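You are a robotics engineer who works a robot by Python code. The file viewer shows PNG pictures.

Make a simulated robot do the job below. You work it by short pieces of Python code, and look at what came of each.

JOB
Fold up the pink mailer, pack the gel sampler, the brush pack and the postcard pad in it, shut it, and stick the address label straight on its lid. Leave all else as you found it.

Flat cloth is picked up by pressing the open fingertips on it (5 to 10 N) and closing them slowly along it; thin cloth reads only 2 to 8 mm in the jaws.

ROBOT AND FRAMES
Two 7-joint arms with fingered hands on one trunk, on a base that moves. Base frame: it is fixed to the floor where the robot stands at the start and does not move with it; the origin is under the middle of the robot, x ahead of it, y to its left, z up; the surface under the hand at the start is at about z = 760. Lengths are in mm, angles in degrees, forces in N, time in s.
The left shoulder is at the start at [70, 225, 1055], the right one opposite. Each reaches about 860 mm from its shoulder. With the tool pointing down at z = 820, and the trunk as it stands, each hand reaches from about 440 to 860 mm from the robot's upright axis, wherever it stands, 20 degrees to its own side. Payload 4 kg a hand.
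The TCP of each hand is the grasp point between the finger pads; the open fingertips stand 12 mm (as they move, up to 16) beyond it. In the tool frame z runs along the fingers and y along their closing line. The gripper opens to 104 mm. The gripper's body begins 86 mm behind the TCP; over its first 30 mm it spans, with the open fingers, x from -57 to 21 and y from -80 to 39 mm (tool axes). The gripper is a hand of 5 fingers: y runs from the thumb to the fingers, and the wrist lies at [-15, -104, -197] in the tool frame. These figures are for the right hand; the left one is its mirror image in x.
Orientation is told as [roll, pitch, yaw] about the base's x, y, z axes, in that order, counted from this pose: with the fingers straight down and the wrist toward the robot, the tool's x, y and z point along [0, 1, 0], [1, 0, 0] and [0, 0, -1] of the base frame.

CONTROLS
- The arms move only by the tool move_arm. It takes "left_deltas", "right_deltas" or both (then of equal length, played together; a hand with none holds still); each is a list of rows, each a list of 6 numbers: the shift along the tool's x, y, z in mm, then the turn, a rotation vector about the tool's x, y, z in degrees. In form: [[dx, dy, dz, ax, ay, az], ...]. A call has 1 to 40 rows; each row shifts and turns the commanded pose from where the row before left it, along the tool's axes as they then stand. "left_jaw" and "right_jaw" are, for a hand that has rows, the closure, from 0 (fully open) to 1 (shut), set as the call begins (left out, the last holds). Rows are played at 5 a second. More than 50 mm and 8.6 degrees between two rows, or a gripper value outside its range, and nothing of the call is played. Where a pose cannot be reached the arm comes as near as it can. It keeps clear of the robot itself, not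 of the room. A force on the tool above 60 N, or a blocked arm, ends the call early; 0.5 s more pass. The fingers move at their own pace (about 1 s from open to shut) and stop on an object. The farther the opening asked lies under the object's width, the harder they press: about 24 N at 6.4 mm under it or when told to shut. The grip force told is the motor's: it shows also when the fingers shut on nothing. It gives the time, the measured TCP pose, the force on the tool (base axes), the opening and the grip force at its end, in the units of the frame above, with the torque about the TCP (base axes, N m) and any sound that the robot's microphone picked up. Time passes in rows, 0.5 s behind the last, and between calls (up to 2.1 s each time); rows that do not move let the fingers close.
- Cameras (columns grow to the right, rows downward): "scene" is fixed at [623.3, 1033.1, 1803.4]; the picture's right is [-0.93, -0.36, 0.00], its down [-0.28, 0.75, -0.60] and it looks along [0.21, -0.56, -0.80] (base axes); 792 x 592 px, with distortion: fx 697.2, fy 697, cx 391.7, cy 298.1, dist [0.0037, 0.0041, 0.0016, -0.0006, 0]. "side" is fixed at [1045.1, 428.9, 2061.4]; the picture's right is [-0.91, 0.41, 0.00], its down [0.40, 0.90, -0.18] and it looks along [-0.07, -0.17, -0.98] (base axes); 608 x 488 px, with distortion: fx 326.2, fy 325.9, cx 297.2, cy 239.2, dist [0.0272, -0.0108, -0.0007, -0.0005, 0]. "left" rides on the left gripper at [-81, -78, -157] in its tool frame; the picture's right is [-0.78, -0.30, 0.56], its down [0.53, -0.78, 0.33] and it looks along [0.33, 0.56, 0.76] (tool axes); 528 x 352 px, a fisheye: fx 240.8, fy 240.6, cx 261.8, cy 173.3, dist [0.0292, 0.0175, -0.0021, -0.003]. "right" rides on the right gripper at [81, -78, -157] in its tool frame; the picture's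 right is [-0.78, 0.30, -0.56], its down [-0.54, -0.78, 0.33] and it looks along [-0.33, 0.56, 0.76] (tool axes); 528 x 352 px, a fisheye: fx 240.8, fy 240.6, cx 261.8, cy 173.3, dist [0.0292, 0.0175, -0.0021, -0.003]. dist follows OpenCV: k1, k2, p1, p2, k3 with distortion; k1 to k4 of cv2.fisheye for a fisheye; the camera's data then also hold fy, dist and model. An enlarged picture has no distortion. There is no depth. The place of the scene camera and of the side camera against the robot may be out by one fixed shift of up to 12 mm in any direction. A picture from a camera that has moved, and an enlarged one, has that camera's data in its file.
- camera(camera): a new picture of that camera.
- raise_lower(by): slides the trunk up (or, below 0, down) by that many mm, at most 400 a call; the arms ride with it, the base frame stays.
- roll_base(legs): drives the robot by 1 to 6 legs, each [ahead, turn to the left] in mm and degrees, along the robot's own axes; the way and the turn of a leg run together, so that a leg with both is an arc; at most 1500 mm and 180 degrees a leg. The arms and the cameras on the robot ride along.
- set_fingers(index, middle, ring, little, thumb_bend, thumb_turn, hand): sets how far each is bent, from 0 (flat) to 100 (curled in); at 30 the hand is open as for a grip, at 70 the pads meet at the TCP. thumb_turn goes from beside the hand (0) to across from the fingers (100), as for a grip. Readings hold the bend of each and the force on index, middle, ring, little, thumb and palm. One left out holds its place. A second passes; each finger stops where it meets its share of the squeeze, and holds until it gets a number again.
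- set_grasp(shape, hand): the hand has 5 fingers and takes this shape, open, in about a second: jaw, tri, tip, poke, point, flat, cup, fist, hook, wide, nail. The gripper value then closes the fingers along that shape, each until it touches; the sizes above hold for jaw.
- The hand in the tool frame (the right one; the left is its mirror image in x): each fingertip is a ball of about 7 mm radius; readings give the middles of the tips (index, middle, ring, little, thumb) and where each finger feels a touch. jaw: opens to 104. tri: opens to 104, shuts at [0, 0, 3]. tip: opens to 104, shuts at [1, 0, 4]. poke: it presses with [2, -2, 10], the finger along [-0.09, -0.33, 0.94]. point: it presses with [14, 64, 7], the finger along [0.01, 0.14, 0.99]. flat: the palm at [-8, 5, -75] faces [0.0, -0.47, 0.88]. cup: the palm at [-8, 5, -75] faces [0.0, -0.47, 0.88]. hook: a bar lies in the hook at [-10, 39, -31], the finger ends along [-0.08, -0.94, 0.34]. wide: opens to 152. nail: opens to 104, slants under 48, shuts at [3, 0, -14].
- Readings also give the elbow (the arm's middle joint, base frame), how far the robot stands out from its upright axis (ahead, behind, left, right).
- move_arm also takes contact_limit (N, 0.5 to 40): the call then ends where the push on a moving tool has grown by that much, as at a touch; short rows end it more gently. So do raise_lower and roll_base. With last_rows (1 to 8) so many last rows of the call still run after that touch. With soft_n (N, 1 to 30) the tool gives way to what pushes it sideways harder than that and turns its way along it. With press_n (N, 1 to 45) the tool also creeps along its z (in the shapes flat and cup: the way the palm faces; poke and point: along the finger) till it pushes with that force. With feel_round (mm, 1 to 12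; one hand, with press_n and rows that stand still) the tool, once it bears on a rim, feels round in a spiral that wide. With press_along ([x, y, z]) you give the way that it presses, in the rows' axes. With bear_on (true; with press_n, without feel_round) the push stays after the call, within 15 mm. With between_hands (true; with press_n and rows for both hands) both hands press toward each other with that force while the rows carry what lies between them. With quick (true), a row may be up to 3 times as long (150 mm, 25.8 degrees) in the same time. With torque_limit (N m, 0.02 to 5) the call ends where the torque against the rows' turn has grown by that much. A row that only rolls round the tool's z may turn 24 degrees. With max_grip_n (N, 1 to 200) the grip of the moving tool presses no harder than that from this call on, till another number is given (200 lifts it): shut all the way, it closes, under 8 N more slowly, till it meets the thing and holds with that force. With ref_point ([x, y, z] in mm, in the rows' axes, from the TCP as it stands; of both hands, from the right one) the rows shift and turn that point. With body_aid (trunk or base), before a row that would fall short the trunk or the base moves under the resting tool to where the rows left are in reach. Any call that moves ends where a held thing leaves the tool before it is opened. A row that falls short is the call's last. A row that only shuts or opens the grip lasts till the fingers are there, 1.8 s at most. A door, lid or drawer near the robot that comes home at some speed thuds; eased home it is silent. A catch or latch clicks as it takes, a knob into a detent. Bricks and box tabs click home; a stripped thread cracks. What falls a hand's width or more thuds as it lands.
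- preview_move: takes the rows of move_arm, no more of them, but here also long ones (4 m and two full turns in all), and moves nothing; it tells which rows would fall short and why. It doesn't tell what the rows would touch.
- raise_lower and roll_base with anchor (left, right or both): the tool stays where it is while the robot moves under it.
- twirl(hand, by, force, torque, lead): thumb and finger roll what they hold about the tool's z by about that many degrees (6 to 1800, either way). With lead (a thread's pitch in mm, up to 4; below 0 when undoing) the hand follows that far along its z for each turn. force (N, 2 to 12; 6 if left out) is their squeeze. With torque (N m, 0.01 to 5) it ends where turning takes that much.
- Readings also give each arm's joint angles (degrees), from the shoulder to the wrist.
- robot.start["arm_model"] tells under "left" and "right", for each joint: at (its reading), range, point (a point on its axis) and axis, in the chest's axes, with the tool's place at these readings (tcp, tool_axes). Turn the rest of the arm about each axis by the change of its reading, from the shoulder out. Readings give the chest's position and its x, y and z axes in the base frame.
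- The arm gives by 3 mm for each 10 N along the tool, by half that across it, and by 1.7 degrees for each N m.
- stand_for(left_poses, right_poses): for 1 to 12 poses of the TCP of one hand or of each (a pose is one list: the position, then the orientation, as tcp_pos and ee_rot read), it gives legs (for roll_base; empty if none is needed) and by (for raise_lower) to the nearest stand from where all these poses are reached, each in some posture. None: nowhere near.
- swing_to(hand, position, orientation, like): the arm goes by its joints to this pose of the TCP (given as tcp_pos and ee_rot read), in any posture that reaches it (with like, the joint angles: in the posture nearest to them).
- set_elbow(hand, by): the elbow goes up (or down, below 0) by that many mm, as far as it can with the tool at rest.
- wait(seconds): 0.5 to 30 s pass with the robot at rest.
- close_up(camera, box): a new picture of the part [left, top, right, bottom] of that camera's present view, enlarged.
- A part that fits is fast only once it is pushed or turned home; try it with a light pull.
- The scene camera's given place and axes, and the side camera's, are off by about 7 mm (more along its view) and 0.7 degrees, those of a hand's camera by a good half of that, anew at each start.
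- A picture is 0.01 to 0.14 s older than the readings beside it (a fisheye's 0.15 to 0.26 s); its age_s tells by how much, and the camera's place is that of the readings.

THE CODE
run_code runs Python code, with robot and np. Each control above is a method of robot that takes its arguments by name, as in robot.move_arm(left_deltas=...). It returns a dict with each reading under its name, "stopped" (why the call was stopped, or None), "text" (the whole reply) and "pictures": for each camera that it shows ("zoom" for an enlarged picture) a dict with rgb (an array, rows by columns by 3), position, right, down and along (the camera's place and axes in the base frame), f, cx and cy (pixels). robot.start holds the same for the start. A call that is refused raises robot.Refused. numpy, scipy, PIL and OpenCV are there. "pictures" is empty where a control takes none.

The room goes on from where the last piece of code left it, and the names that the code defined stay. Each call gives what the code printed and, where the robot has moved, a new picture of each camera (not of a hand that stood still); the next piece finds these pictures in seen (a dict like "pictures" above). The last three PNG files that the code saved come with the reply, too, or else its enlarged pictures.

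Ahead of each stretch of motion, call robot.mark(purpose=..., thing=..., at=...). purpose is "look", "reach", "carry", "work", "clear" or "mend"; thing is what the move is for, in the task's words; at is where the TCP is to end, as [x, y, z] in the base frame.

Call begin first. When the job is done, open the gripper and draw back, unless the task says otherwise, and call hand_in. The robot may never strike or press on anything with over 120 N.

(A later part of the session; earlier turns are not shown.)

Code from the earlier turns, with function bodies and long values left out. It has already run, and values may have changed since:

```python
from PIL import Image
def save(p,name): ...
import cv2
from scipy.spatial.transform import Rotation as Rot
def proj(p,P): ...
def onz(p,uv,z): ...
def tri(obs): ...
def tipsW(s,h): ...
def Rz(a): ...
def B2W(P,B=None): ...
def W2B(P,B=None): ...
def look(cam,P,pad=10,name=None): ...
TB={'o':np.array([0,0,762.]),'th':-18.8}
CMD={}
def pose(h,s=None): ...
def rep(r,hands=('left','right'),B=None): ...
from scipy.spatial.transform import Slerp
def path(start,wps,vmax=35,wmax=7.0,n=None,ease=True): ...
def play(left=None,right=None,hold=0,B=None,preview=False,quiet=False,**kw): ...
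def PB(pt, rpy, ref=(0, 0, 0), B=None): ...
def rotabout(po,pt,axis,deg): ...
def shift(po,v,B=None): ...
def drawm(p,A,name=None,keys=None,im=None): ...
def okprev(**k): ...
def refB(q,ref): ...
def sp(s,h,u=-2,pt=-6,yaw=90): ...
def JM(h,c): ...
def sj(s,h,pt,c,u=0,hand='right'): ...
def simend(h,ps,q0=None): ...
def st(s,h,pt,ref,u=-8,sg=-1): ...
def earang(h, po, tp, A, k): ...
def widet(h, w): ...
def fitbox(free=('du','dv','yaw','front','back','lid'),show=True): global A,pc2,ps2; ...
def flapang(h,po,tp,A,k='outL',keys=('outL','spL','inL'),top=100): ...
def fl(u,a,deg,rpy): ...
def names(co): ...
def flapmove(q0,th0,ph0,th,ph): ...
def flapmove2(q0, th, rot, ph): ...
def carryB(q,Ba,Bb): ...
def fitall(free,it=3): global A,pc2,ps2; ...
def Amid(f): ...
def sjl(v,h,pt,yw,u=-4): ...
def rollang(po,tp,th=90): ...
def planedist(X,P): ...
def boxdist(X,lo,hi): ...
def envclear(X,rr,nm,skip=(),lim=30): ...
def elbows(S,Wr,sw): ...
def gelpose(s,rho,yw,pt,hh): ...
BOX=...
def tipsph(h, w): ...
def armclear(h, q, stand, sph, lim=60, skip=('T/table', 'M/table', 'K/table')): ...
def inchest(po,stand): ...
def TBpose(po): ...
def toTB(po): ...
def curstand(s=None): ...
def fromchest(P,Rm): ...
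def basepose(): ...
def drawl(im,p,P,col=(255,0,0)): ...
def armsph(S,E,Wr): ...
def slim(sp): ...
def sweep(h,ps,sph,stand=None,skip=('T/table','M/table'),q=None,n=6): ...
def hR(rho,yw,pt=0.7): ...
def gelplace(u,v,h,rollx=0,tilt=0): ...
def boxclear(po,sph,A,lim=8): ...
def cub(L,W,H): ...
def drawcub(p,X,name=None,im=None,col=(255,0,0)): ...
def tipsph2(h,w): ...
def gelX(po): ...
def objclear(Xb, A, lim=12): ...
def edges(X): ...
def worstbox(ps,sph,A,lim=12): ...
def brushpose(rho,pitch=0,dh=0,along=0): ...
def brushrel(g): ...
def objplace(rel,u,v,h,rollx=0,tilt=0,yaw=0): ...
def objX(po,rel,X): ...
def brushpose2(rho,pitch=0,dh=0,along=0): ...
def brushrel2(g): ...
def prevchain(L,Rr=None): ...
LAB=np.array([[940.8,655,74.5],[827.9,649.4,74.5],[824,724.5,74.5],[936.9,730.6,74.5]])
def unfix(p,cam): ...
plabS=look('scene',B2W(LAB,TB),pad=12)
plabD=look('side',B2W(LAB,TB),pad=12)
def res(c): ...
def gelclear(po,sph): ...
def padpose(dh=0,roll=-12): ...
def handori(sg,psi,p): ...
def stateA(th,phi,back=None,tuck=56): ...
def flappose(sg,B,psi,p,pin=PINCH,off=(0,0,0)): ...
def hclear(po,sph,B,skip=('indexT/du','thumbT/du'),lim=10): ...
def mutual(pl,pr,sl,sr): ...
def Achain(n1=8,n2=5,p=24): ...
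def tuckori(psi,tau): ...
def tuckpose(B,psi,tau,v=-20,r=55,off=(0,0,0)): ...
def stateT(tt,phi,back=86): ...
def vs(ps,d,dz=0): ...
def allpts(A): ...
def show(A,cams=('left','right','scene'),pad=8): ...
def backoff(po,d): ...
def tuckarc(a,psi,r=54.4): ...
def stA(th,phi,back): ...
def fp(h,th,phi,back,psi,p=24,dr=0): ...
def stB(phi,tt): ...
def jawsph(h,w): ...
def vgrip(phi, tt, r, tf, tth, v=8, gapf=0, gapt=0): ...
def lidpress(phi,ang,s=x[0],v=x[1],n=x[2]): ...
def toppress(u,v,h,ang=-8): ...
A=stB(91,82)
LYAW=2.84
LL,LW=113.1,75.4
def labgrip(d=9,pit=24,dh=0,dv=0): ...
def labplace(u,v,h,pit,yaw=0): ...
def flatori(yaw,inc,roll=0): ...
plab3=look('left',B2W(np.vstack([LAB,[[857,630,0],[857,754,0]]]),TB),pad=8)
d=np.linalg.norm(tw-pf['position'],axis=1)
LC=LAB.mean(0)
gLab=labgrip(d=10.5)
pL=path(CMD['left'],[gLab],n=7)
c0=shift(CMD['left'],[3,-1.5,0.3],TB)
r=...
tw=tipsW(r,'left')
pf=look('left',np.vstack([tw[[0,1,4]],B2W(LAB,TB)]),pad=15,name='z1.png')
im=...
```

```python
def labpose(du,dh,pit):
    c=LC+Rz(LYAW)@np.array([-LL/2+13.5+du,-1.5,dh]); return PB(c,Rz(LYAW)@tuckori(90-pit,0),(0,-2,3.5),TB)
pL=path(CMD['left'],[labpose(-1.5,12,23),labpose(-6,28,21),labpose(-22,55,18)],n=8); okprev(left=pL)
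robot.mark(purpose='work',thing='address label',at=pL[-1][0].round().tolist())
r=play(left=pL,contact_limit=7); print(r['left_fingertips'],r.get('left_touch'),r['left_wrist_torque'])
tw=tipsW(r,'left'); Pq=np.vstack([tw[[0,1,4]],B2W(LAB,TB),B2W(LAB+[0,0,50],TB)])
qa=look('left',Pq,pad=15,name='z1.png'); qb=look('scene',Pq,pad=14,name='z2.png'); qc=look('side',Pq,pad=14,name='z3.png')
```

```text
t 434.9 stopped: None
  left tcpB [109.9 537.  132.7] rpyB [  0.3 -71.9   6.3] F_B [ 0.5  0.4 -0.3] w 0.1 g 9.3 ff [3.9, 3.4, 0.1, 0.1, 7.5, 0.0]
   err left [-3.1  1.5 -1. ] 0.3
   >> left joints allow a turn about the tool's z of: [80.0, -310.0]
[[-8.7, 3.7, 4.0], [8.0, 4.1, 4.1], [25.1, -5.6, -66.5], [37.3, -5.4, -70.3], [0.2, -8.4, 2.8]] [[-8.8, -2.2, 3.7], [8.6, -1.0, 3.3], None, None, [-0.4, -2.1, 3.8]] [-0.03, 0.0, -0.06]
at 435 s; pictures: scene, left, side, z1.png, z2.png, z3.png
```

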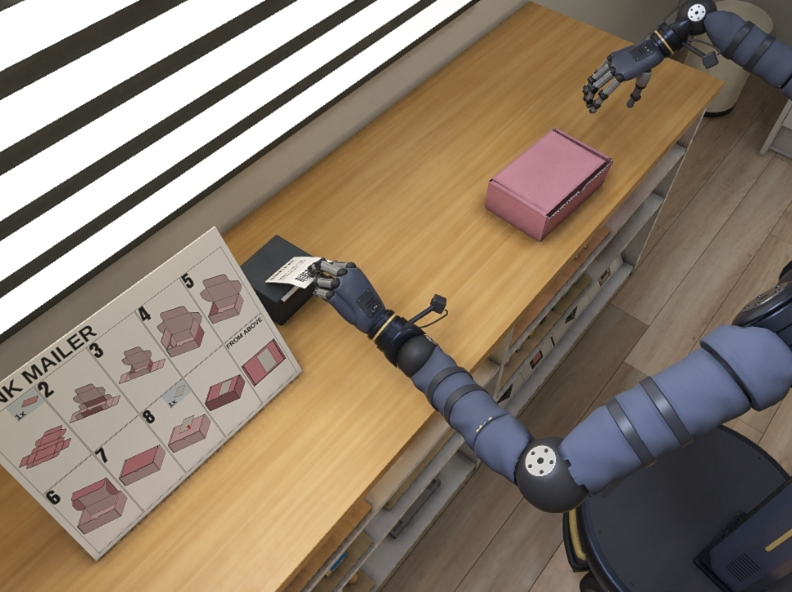

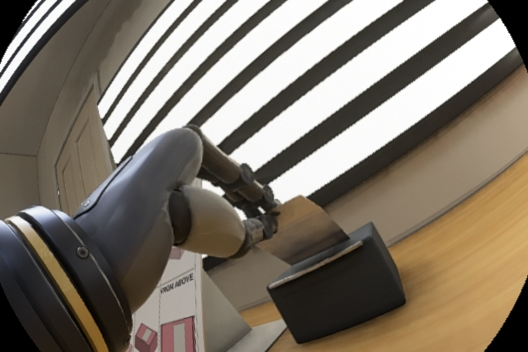

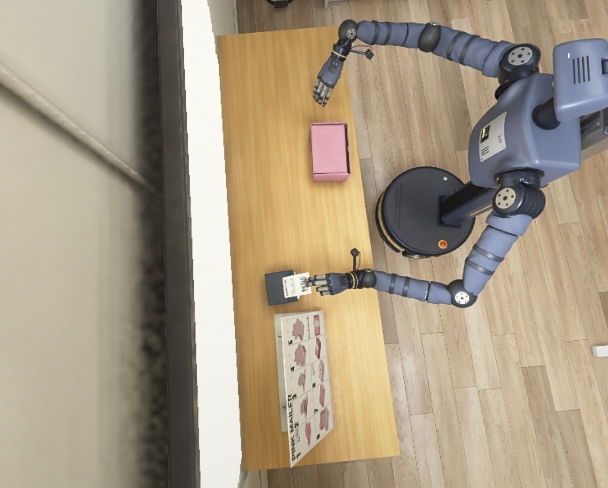

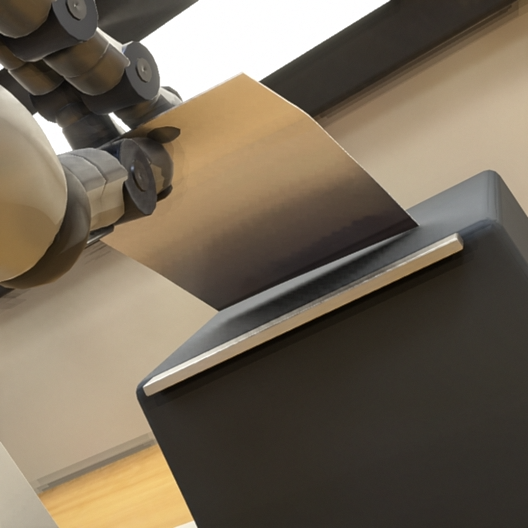

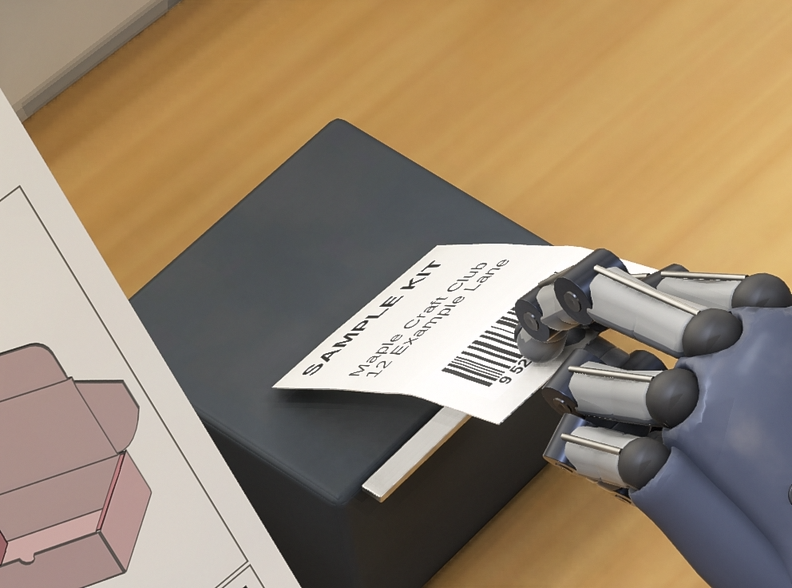

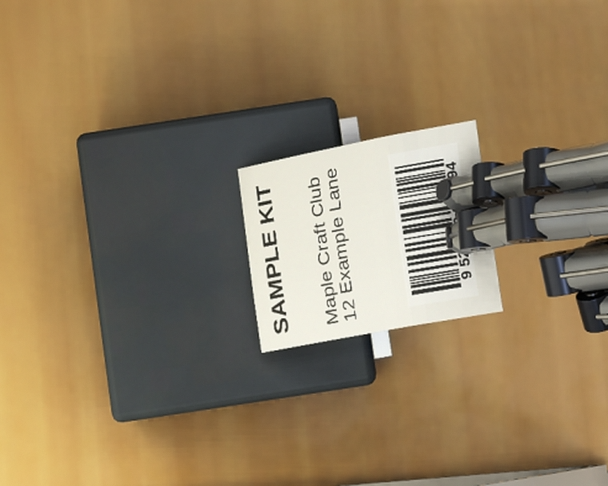

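```python
P_,R_=pose('left'); LP={}
for nm_,obs in(('farR',[(qa,(419,227)),(qb,(438,245)),(qc,(237,169))]),('farL',[(qa,(219,311)),(qb,(272,388)),(qc,(262,353))]),('nearR',[(qa,(243,73)),(qc,(475,120))]),('nearL',[(qb,(499,424)),(qc,(503,311))]),('k1R',[(qa,(313,117)),(qc,(385,137)),(qb,(585,248))]),('k1L',[(qb,(415,394)),(qc,(410,326))])):
    X,e=tri(obs); LP[nm_]=(X-P_)@R_; print(nm_,W2B(X,TB),e,LP[nm_])
look('left',P_+np.array([LP['nearR'],LP['farR'],LP['k1R']])@R_.T,pad=6,name='z1.png'); look('scene',P_+np.array([LP['nearL'],LP['farL'],LP['k1L']])@R_.T,pad=6,name='z2.png'); look('right',P_+np.array(list(LP.values()))@R_.T,pad=10,name='z3.png')
```

```text
farR [903.4 656.3  75.2] [1.3, 0.8, 0.7] [-35.5 -26.7 103.3]
farL [899.7 731.7  78.8] [0.8, 0.4, 0.5] [ 40.1 -23.3 102.5]
nearR [805.9 649.4 131.9] [0.2, 0.2] [-36.9  -3.2  -7.3]
nearL [802.7 724.6 134.9] [0.0, 0.0] [38.3 -0.1 -7.3]
k1R [841.1 651.  117.5] [0.3, 1.0, 1.1] [-37.3  -5.9  30.7]
k1L [838.7 726.  120.4] [1.0, 1.0] [37.7 -2.7 31.4]
at 435 s; pictures: z1.png, z2.png, z3.png
```

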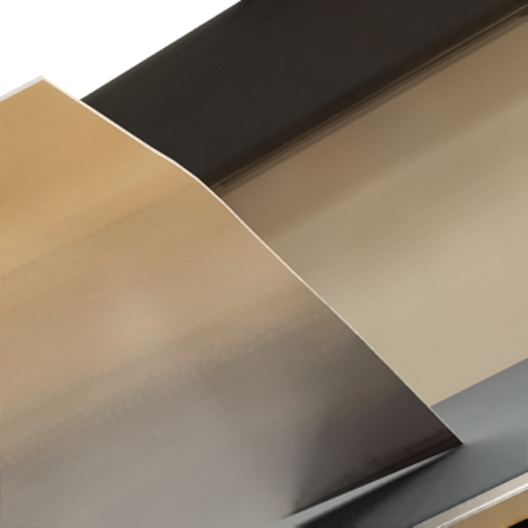

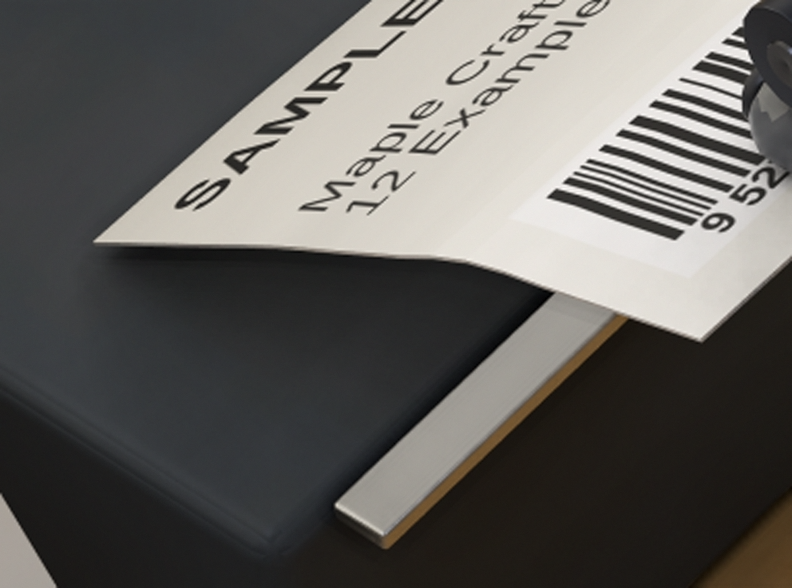

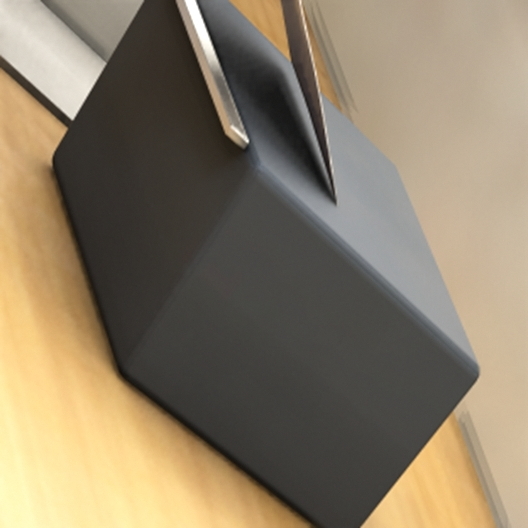

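```python
def labframe(LP):
    Lx=(LP['farL']-LP['farR']+LP['nearL']-LP['nearR']); Lx/=np.linalg.norm(Lx); Fm=(LP['farL']+LP['farR'])/2; Nm=(LP['nearL']+LP['nearR'])/2
    d=Fm-Nm; d/=np.linalg.norm(d); Lx2=Lx-d*(Lx@d)*0.5-np.zeros(3); Lx2=Lx2-d*(Lx2@d); Lx2/=np.linalg.norm(Lx2)
    Rc=Rot.align_vectors([[1,0,0]],[Lx2])[0].as_matrix(); return Rc,Fm,Nm
Rc,Fm,Nm=labframe(LP); print(Rot.from_matrix(Rc).as_rotvec(degrees=True),Fm,Nm)
def labhover(u,v,h,pit,yaw=0,ref=None): return PB((u,v,h),Rz(yaw)@tuckori(90-pit,0)@Rc,Fm if ref is None else ref)
hv=labhover(60.3,0,73.5+14,16)
w1=shift(CMD['left'],[-25,-15,35],TB); sl=Slerp([0,1],Rot.from_matrix([CMD['left'][1],hv[1]]))
w2=(B2W([715,480,185],TB),sl(0.4).as_matrix()); w3=shift(hv,[-5,70,32])
pL=path(CMD['left'],[w1,w2,w3,hv],vmax=32); print(len(pL),W2B(hv[0]),simend('left',pL),min(mutual(p,CMD['right'],jawsph('left',3),jawsph('right',82))[0] for p in pL)); print([round(refB(p,Fm)[2]) for p in pL]); okprev(left=pL)
robot.mark(purpose='carry',thing='address label',at=hv[0].round().tolist())
r=play(left=pL); print(r['left_fingertips'],r.get('left_touch'),r['left_joint angles'])
def labshow(cams=('side','scene','right'),pad=6):
    P_,R_=pose('left'); X=P_+np.array([LP[k] for k in('nearR','k1R','farR','farL','k1L','nearL')])@R_.T; out={}
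    for c,n in zip(cams,('z1.png','z2.png','z3.png')):
        p=look(c,np.vstack([X,B2W([[-75,105,73],[72,105,73],[-75,-105,73],[72,-105,73]])]),pad=pad); im=drawm(p,A,keys=('lid',)); cv2.polylines(im,[np.round(proj(p,X)*8).astype('int32')],True,(255,0,0),1,cv2.LINE_AA,3); Image.fromarray(im).save(n); out[c]=p
    return out
qq=labshow()
```

```text
[ 0.  -0.3 -2.5] [  2.3 -25.  102.9] [ 0.7 -1.6 -7.3]
21 [-31.7  -0.6 139.9] (True, 25, [28, 2, -63, 86, -84, -72, 92]) 150
[88, 108, 116, 121, 124, 127, 129, 130, 131, 131, 130, 130, 129, 127, 126, 124, 121, 117, 105, 93, 87]
t 439.5 stopped: None
  left tcpB [-33.4  -1.  137. ] rpyB [ -8.1 -73.9   8.3] F_B [-0.2  1.1  0.4] w 0.1 g 9.2 ff [4.5, 3.2, 0.0, 0.0, 7.3, 0.0]
   err left [-1.7 -0.4 -2.9] 0.3
   >> left joints allow a turn about the tool's z of: [250.0, -20.0]
[[-8.7, 3.7, 4.0], [8.5, 3.8, 3.7], [24.9, -5.1, -64.4], [37.3, -5.4, -70.3], [0.1, -8.5, 3.2]] [[-8.6, -2.2, 3.8], [9.1, -1.0, 3.6], None, None, [-1.0, -1.9, 3.0]] [27.6, 2.5, -63.4, 86.2, -84.2, -72.1, 92.2]
at 439 s; pictures: scene, left, side, z1.png, z2.png, z3.png
```

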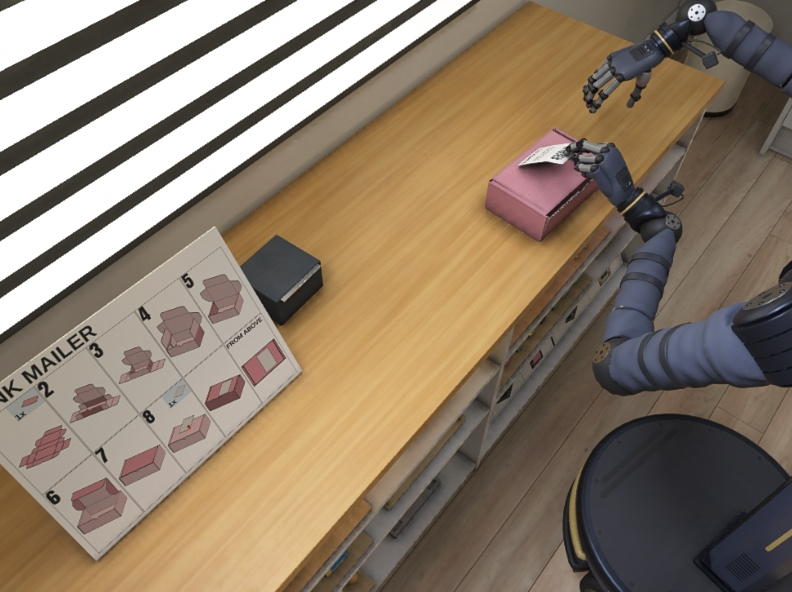

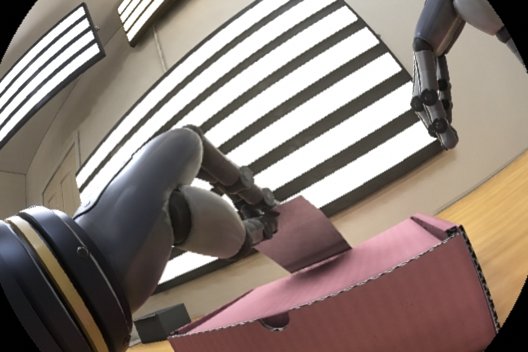

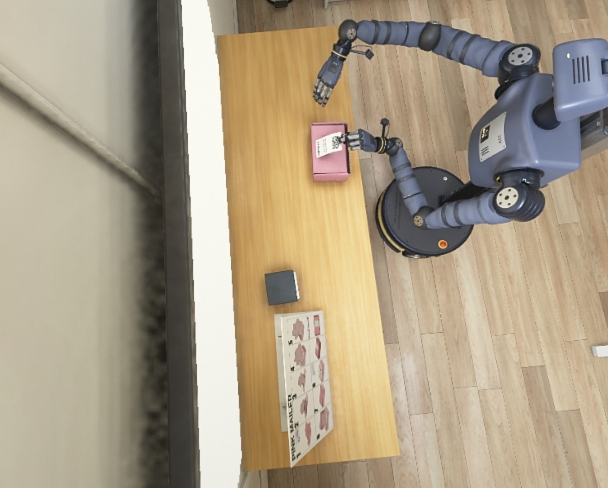

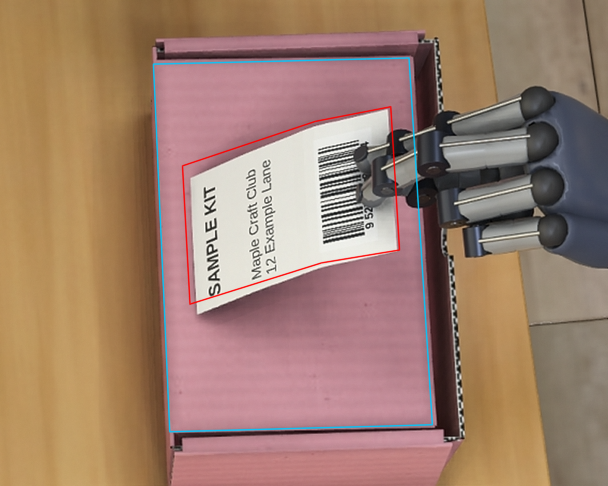

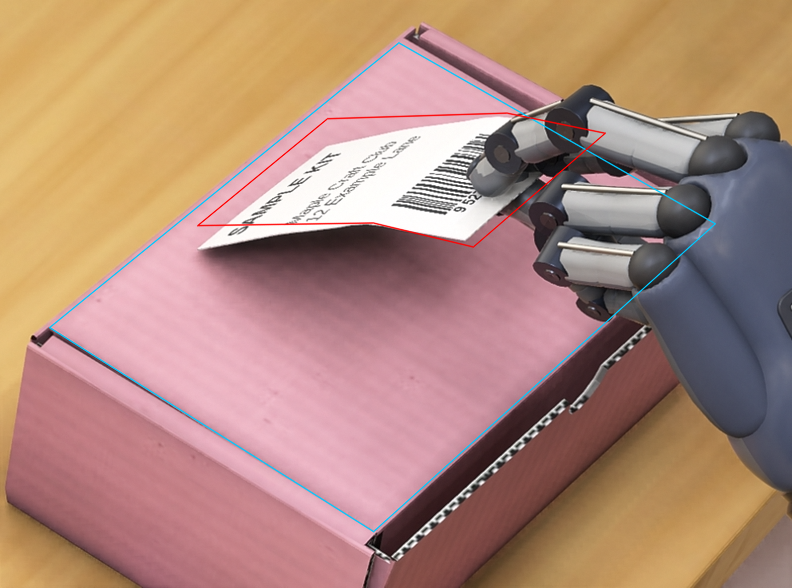

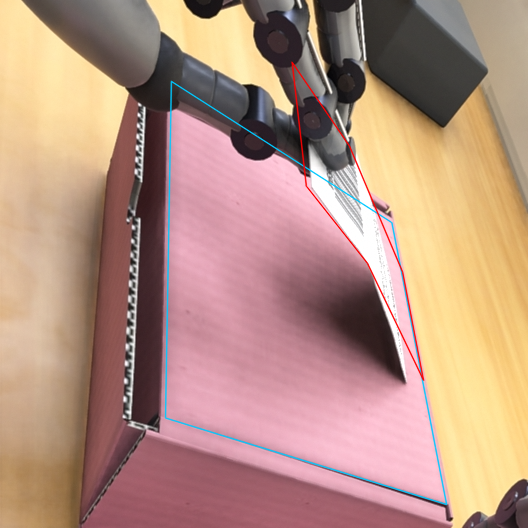

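```python
Pl=B2W([[-75,108,73],[74,108,73],[-75,-108,73],[74,-108,73]])
s1=look('side',Pl,pad=4,name='z1.png')
P_,R_=pose('left'); Xl=B2W([[45,45,72],[62,45,80],[45,-45,72],[62,-45,80],[-45,45,140],[-45,-45,140]])
s2=look('scene',Xl,pad=6,name='z2.png'); s3=look('left',B2W([[50,45,68],[62,45,90],[50,-45,68],[62,-45,90]]),pad=10,name='z3.png'); s4=look('right',Xl,pad=6)
```

```text
at 439 s; pictures: z1.png, z2.png, z3.png
```

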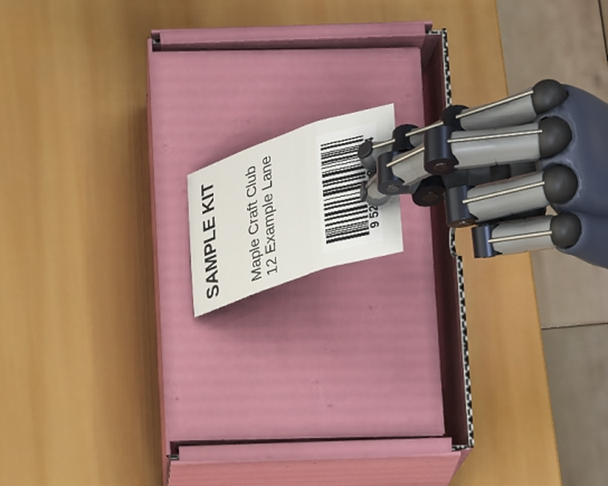

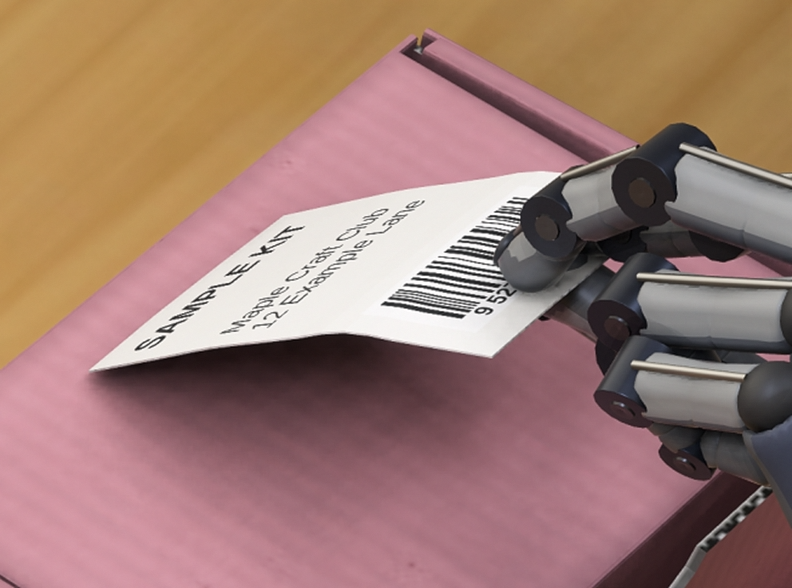

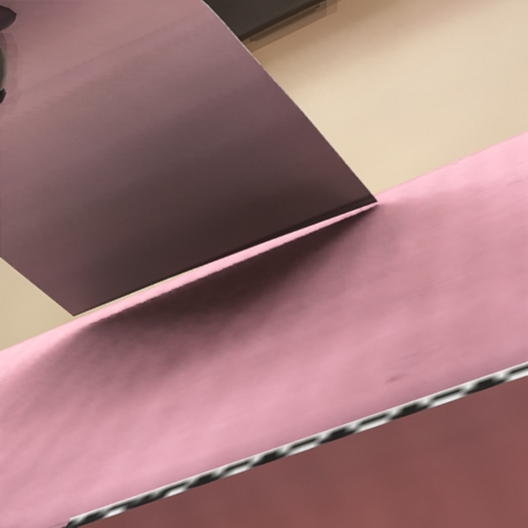

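```python
LQ={}
for nm_,obs in(('farR',[(s1,(187,175)),(s2,(285,215)),(s3,(378,203))]),('farL',[(s1,(194,317)),(s2,(89,371)),(s3,(74,316))]),('nearL',[(s1,(402,251)),(s2,(493,358))])):
    X,e=tri(obs); LQ[nm_]=W2B(X); print(nm_,W2B(X),e,W2B(tri(obs[:2])[0]))
print('nearR',W2B(onz(s1,[(393,103)],760+LQ['nearL'][2])))
def edgefit(p,a,b,h,half=5,n=40,ch=None):
    g=cv2.GaussianBlur(np.asarray(p['rgb'],'float32'),(0,0),0.8); g=g.sum(2) if ch is None else g@np.array(ch,'float32')
    from scipy.ndimage import map_coordinates
    a=np.array(a,float);b=np.array(b,float); d=(b-a)/np.linalg.norm(b-a); nr=np.array([-d[1],d[0]]); t=np.arange(-half,half+.01,0.25); pts=[]
    for s in np.linspace(0.06,0.94,n):
        c=a+(b-a)*s; q=c+np.outer(t,nr); v=map_coordinates(g,[q[:,1],q[:,0]],order=1); k=np.abs(np.gradient(v)).argmax(); pts.append(q[k])
    X=W2B(onz(p,pts,760+h))[:,:2]; m=X.mean(0)
    for it in range(3):
        w=np.linalg.svd(X-m)[2]; e=(X-m)@w[1]; X=X[np.abs(e)<max(0.25,2*np.median(np.abs(e)))]; m=X.mean(0)
    w=np.linalg.svd(X-m)[2]; ang=(np.degrees(np.arctan2(w[0,1],w[0,0]))+45)%90-45
    return m.round(2),round(ang,2),len(X)
print('lid right',edgefit(s1,(153,52),(418,47),73.5,half=3)); print('lid left',edgefit(s1,(172,439),(441,436),73.5,half=3)); print('lid front',edgefit(s1,(435,265),(443,434),72,half=4),edgefit(s1,(420,48),(424,100),72,half=4)); print('lid back',edgefit(s1,(146,55),(163,430),74,half=4,ch=[0,-1,1]))
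print('label far',edgefit(s1,(187,175),(194,317),(LQ['farR'][2]+LQ['farL'][2])/2,half=3))
```

```text
farR [ 54.6 -35.   75.9] [0.2, 0.2, 0.1] [ 54.6 -34.7  76.4]
farL [54.5 41.  78.4] [0.3, 0.2, 0.1] [54.6 40.7 78.2]
nearL [-38.9  39.  139.7] [0.1, 0.1] [-38.9  39.  139.7]
nearR [[-39.1 -35.5 139.7]]
lid right (array([   2.3, -101.8]), np.float64(-1.11), 40)
lid left (array([  4.7, 103.3]), np.float64(-1.92), 34)
lid front (array([-64.6,  59.4]), np.float64(0.11), 39) (array([-64.7, -87.4]), np.float64(-0.27), 35)
lid back (array([70.9, 24.5]), np.float64(0.27), 21)
label far (array([54.7,  1.9]), np.float64(0.03), 37)
at 439 s; pictures: none, as the robot has not moved
```

```python
s5=look('left',B2W([[-40,-40,140],[-40,0,140],[55,-40,75],[55,42,75],[-40,40,140]]),pad=6,name='z1.png'); print(proj(s5,B2W([[-39.1,-35.5,139.7],[-39.1,-36.5,137.3]])))
save(s4,'z2.png'); print(proj(s4,B2W([[-39.1,-35.5,139.7],[-39.1,-36.5,137.3],LQ['farR'],LQ['farL']])))
```

```text
[[277.3 117.5]
 [286.1 125. ]]
[[213.7 220.7]
 [209.2 230.1]
 [332.9 485.4]
 [311.4 342.9]]
at 439 s; pictures: z1.png, z2.png
```

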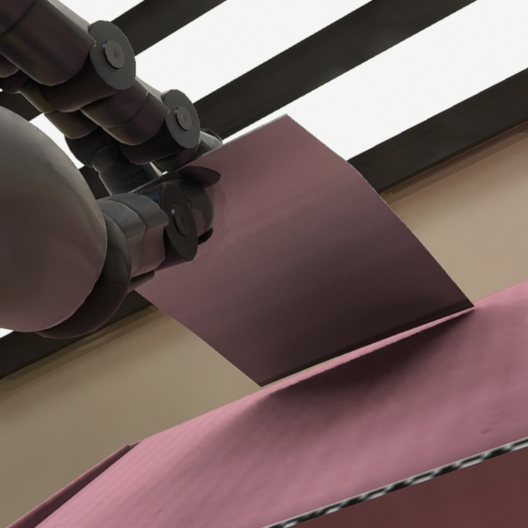

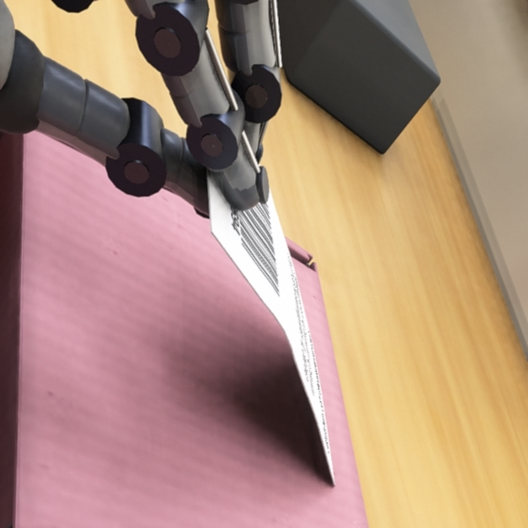

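```python
X,e=tri([(s1,(393,103)),(s5,(287,114)),(s4,(211,232))]); LQ['nearR']=W2B(X); print(LQ['nearR'],e)
P_,R_=pose('left'); errL=(P_-CMD['left'][0])@Rz(BOX['th']); print(errL)
LP2={k:(B2W(v)-P_)@R_ for k,v in LQ.items()}
Nm2=(LP2['nearL']+LP2['nearR'])/2; Fm2=(LP2['farL']+LP2['farR'])/2; print(Nm2,Fm2)
Rnow=Rz(-BOX['th'])@CMD['left'][1]
def labR(dp): return Rot.from_euler('y',dp,degrees=True).as_matrix()@Rot.from_euler('x',-1.6,degrees=True).as_matrix()@Rnow
TF=np.array([59.7,0.7,74.4])
def labarc(ang,ch,dp): 
    c=TF+ch*np.array([-np.cos(np.radians(ang)),0,np.sin(np.radians(ang))]); return PB(c-errL*[1,1,0.6],labR(dp),Nm2)
h1=PB(TF+[0,0,4.5]-errL,labR(0),Fm2); h2=PB(TF+[0,0,0.3]-errL,labR(0),Fm2)
d=refB(h2,Nm2)-refB(h2,Fm2); print(d,np.linalg.norm(d),np.degrees(np.arctan2(d[2],-d[0])))
wp=[labarc(28,112.9,1),labarc(22,113.0,2.2),labarc(17,112.6,3.5),labarc(12.8,111.8,5)]
for p in wp: print(refB(p,Nm2).round(1),hclear(p,tipsph2('left',1),A,skip=(),lim=8))
pL=path(CMD['left'],[h1],n=3,ease=False)+[h2]+path(h2,wp,n=8); okprev(left=pL)
robot.mark(purpose='carry',thing='address label',at=wp[-1][0].round().tolist())
r=play(left=pL); print(r['left_fingertips'],r.get('left_touch'))
s1=look('side',Pl,pad=4,name='z1.png'); s2=look('scene',B2W([[65,45,72],[65,-45,72],[-55,45,100],[-55,-45,100]]),pad=8,name='z2.png'); s4=look('right',B2W([[65,45,72],[65,-45,72],[-75,45,110],[-75,-45,70]]),pad=8,name='z3.png')
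```

```text
[-39.2 -37.4 138.3] [1.0, 1.1, 0.7]
[-1.7 -0.4 -2.9]
[ 1.8  0.5 -6. ] [  5.5 -33.2 101. ]
[-93.6   0.1  62. ] 112.22665646233101 33.52022240859353
[-38.2   1.1 129.2] {}
[-43.3   1.1 118.5] {}
[-46.2   1.1 109.1] {}
[-47.6   1.1 100.9] {'thumbM/front': 3, 'thumbD/lid': 6, 'thumbM/lid': 6, 'thumbD/tuck': 6, 'thumbM/tuck': 6}
t 442.4 stopped: None
  left tcpB [-40.9  -1.   98.4] rpyB [-11.  -69.   11.4] F_B [-0.3  0.3  0.3] w 0.1 g 9.3 ff [4.3, 3.3, 0.0, 0.0, 7.3, 0.0]
   err left [ 1.3 -0.1 -0.1] 0.6
   >> left joints allow a turn about the tool's z of: [240.0, -20.0]
[[-9.1, 2.0, 3.9], [9.1, 4.9, 3.8], [24.9, -5.1, -64.4], [37.3, -5.4, -70.3], [0.4, -6.6, 2.7]] [[-8.2, -1.6, 3.4], [10.4, 0.5, 3.7], None, None, [-0.1, -2.0, 2.8]]
at 442 s; pictures: scene, left, side, z1.png, z2.png, z3.png
```

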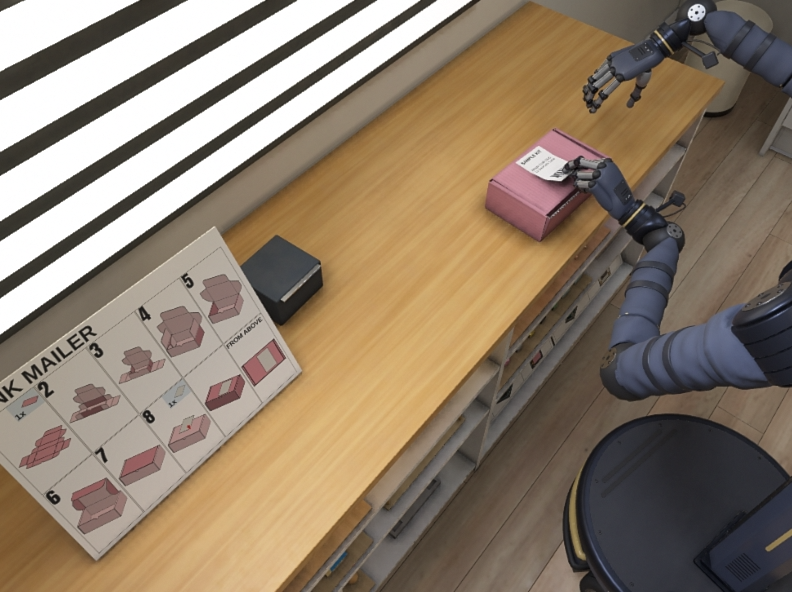

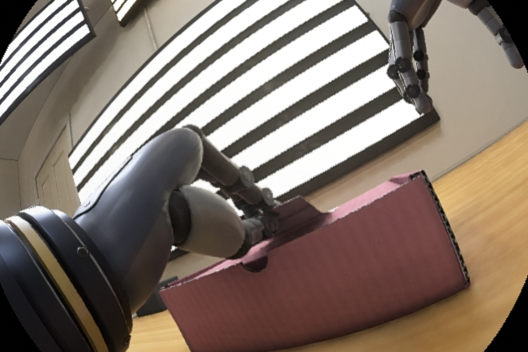

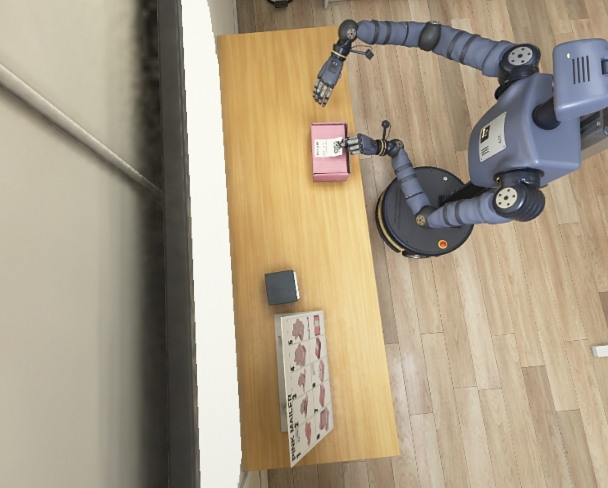

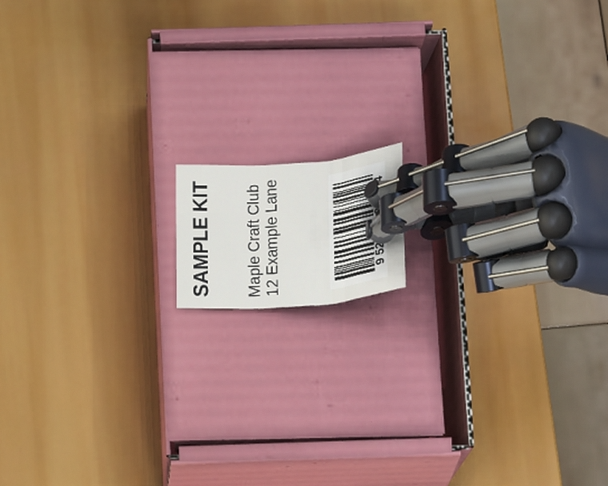

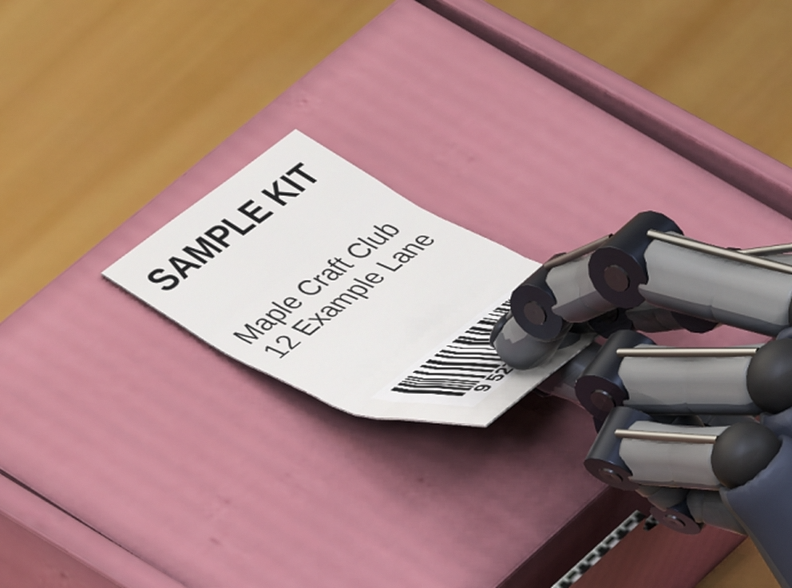

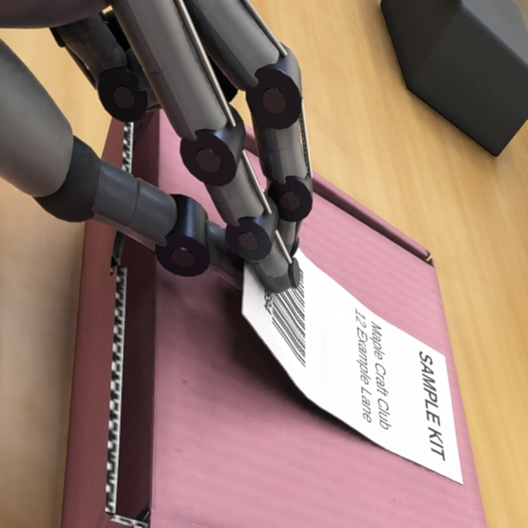

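```python
LQ={}
for nm_,obs in(('farR',[(s1,(176,164)),(s2,(296,129)),(s4,(463,484))]),('farL',[(s1,(176,308)),(s2,(101,273)),(s4,(443,357))]),('nearL',[(s1,(406,288)),(s2,(486,426))]),('nearR',[(s1,(402,142)),(s4,(241,314))]),('k1L',[(s1,(334,303)),(s2,(357,416))]),('k1R',[(s1,(331,160)),(s4,(300,391))])):
    X,e=tri(obs); LQ[nm_]=W2B(X); print(nm_,W2B(X),e)
print('label far',edgefit(s1,(176,164),(176,308),75.5,half=3))
look('left',B2W([[-50,-45,100],[60,-45,72],[60,45,72],[-50,0,100]]),pad=4,name='z1.png'); look('scene',B2W([[65,45,72],[55,20,76],[-20,45,85]]),pad=5,name='z2.png'); look('right',B2W([[65,-45,72],[55,-20,76],[-20,-45,85]]),pad=5,name='z3.png')
```

```text
farR [ 60.2 -40.9  76. ] [0.6, 0.3, 0.4]
farL [63.3 34.5 76. ] [0.4, 0.5, 0.2]
nearL [-45.8  40.  101.9] [0.0, 0.0]
nearR [-48.5 -37.5  97.8] [0.4, 0.4]
k1L [-13.2  38.1  82.5] [0.5, 0.5]
k1R [-17.  -37.7  80.5] [0.8, 0.8]
label far (array([61.1, -5. ]), np.float64(-1.83), 31)
at 442 s; pictures: z1.png, z2.png, z3.png
```

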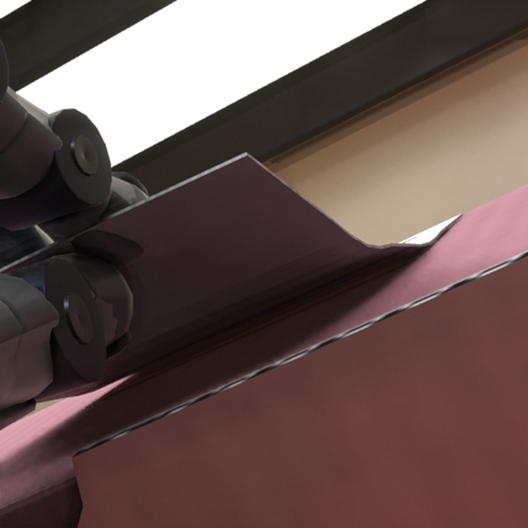

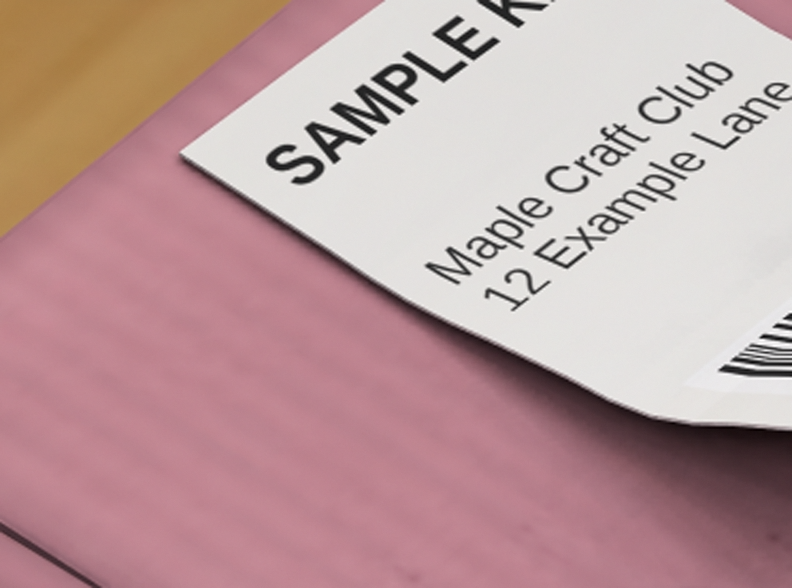

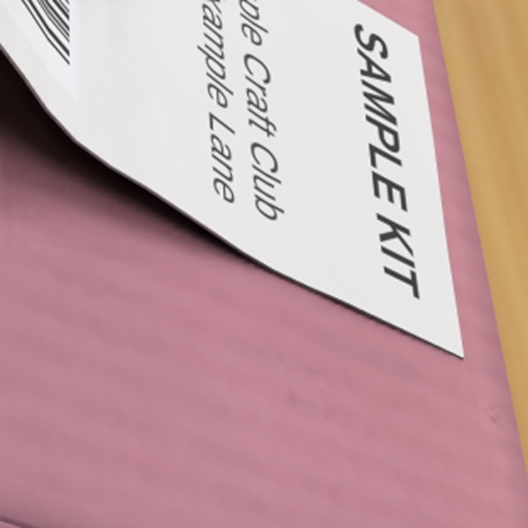

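```python
nm_=B2W((LQ['nearL']+LQ['nearR'])/2)
c1=shift(rotabout(CMD['left'],nm_,[0,0,1],2.4),[-1.8,-0.5,0.5])
r=play(left=path(CMD['left'],[c1],n=3,ease=False)); print(r['left_fingertips'],r.get('left_touch'),r['left_wrist_torque'])
s1=look('side',Pl,pad=4,name='z1.png'); s2=look('scene',B2W([[65,45,72],[65,-45,72],[-55,45,100],[-55,-45,100]]),pad=8,name='z2.png'); s4=look('right',B2W([[65,45,72],[65,-45,72],[-75,45,110],[-75,-45,70]]),pad=8,name='z3.png')
print('label far',edgefit(s1,(176,164),(179,308),76,half=7)); print('lid front',edgefit(s1,(438,330),(443,434),72,half=4),edgefit(s1,(420,48),(424,120),72,half=4))
```

```text
t 443.4 stopped: None
  left tcpB [-43.6  -2.1  98.3] rpyB [-11.1 -68.9  13.6] F_B [-0.2  0.4 -0.6] w 0.1 g 9.3 ff [4.2, 3.4, 0.1, 0.0, 7.3, 0.1]
   err left [ 0.3 -0.9 -0.7] 0.3
   >> left joints allow a turn about the tool's z of: [250.0, -20.0]
[[-9.1, 2.0, 3.9], [9.1, 4.9, 3.8], [24.9, -5.1, -64.4], [37.3, -5.4, -70.3], [0.4, -6.6, 2.7]] [[-7.5, -3.1, 3.2], [10.5, 0.4, 4.2], None, None, [0.6, -2.0, 3.2]] [0.03, -0.01, 0.02]
label far (array([59.3, -2.8]), np.float64(-1.92), 39)
lid front (array([-66.5,  76.3]), np.float64(-0.75), 39) (array([-66.7, -81.1]), np.float64(-0.4), 39)
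at 443 s; pictures: scene, side, z1.png, z2.png, z3.png
```

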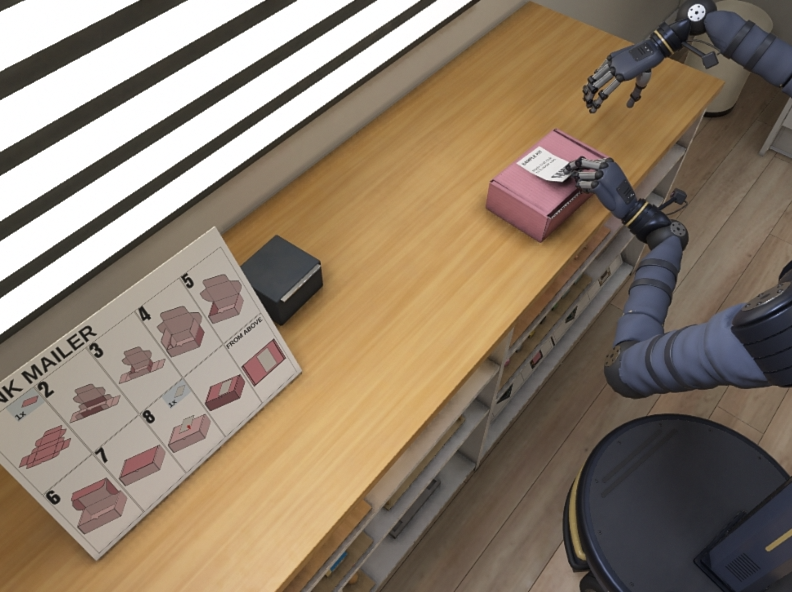

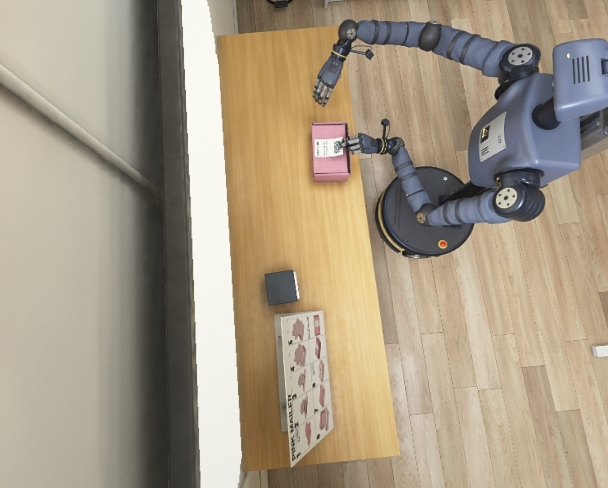

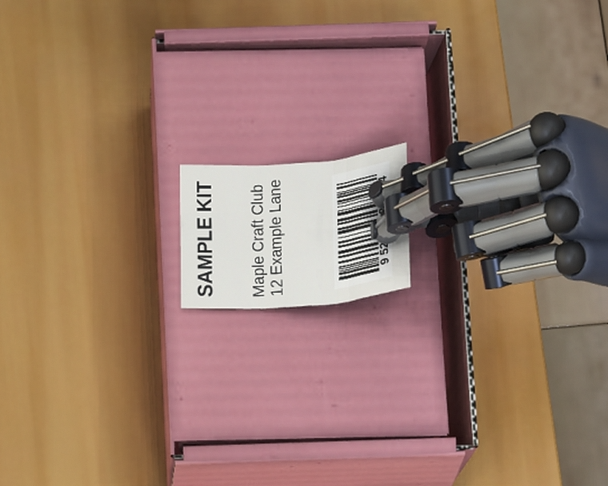

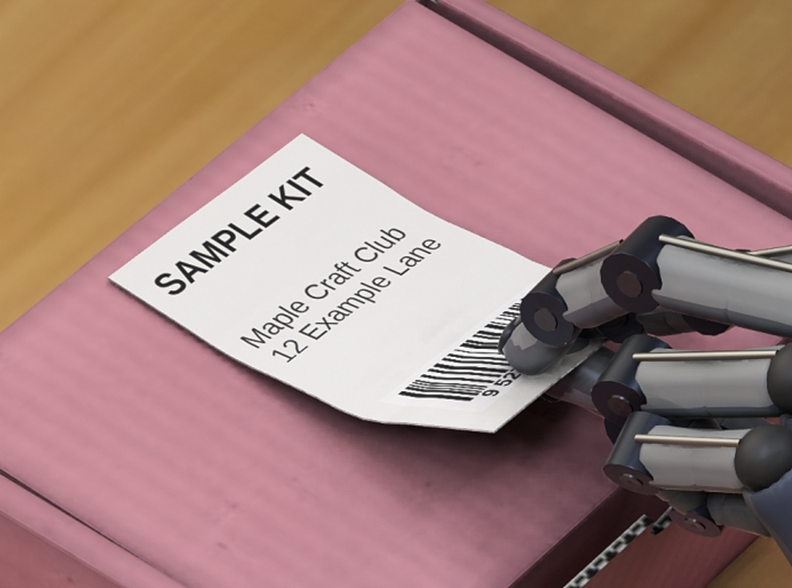

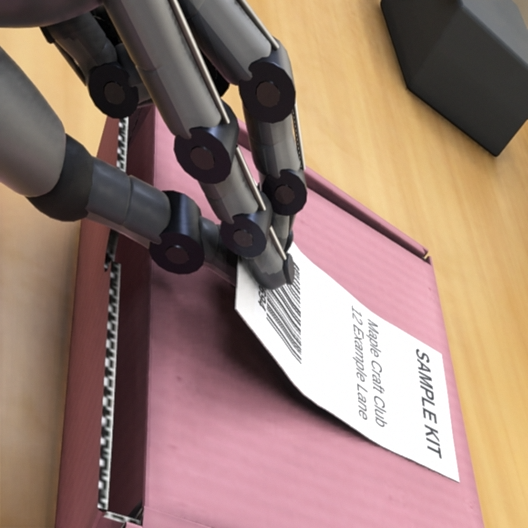

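```python
BOX={'o':B2W([-2,0,0]),'th':BOX['th']-0.1}
c0=CMD['left']
pL=[shift(c0,[0,0,1.5]),shift(c0,[0,0,4]),shift(c0,[-2,0,6]),shift(c0,[-10,0,6.5]),shift(c0,[-24,0,7.5]),shift(c0,[-40,4,14]),shift(c0,[-50,14,26])]
okprev(left=pL)
robot.mark(purpose='clear',thing='address label',at=pL[-1][0].round().tolist())
r=play(left=pL,left_jaw=0.86); print(r['left_fingertips'],r.get('left_touch'))
s1=look('side',Pl,pad=4,name='z1.png'); s2=look('scene',B2W([[65,45,72],[65,-45,72],[-55,45,100],[-55,-45,100]]),pad=8,name='z2.png'); s4=look('right',B2W([[65,45,72],[65,-45,72],[-75,45,110],[-75,-45,70]]),pad=8,name='z3.png')
```

```text
t 445.3 stopped: None
  left tcpB [-91.8  11.1 126.6] rpyB [-10.9 -68.9  13.4] F_B [ 0.9 -0.5 -0.1] w 20.8 g 0.1 ff [0.0, 0.0, 0.0, 0.0, 0.7, 0.1]
   err left [ 0.1 -1.7  1.6] 0.3
   >> left joints allow a turn about the tool's z of: [260.0, -20.0]
[[-9.0, 15.1, 4.3], [7.9, 16.2, 4.1], [24.0, -6.8, -56.2], [35.0, -8.0, -62.9], [-0.9, -19.3, 2.2]] [None, None, None, None, [-1.9, -13.0, 4.1]]
at 445 s; pictures: scene, left, side, z1.png, z2.png, z3.png
```

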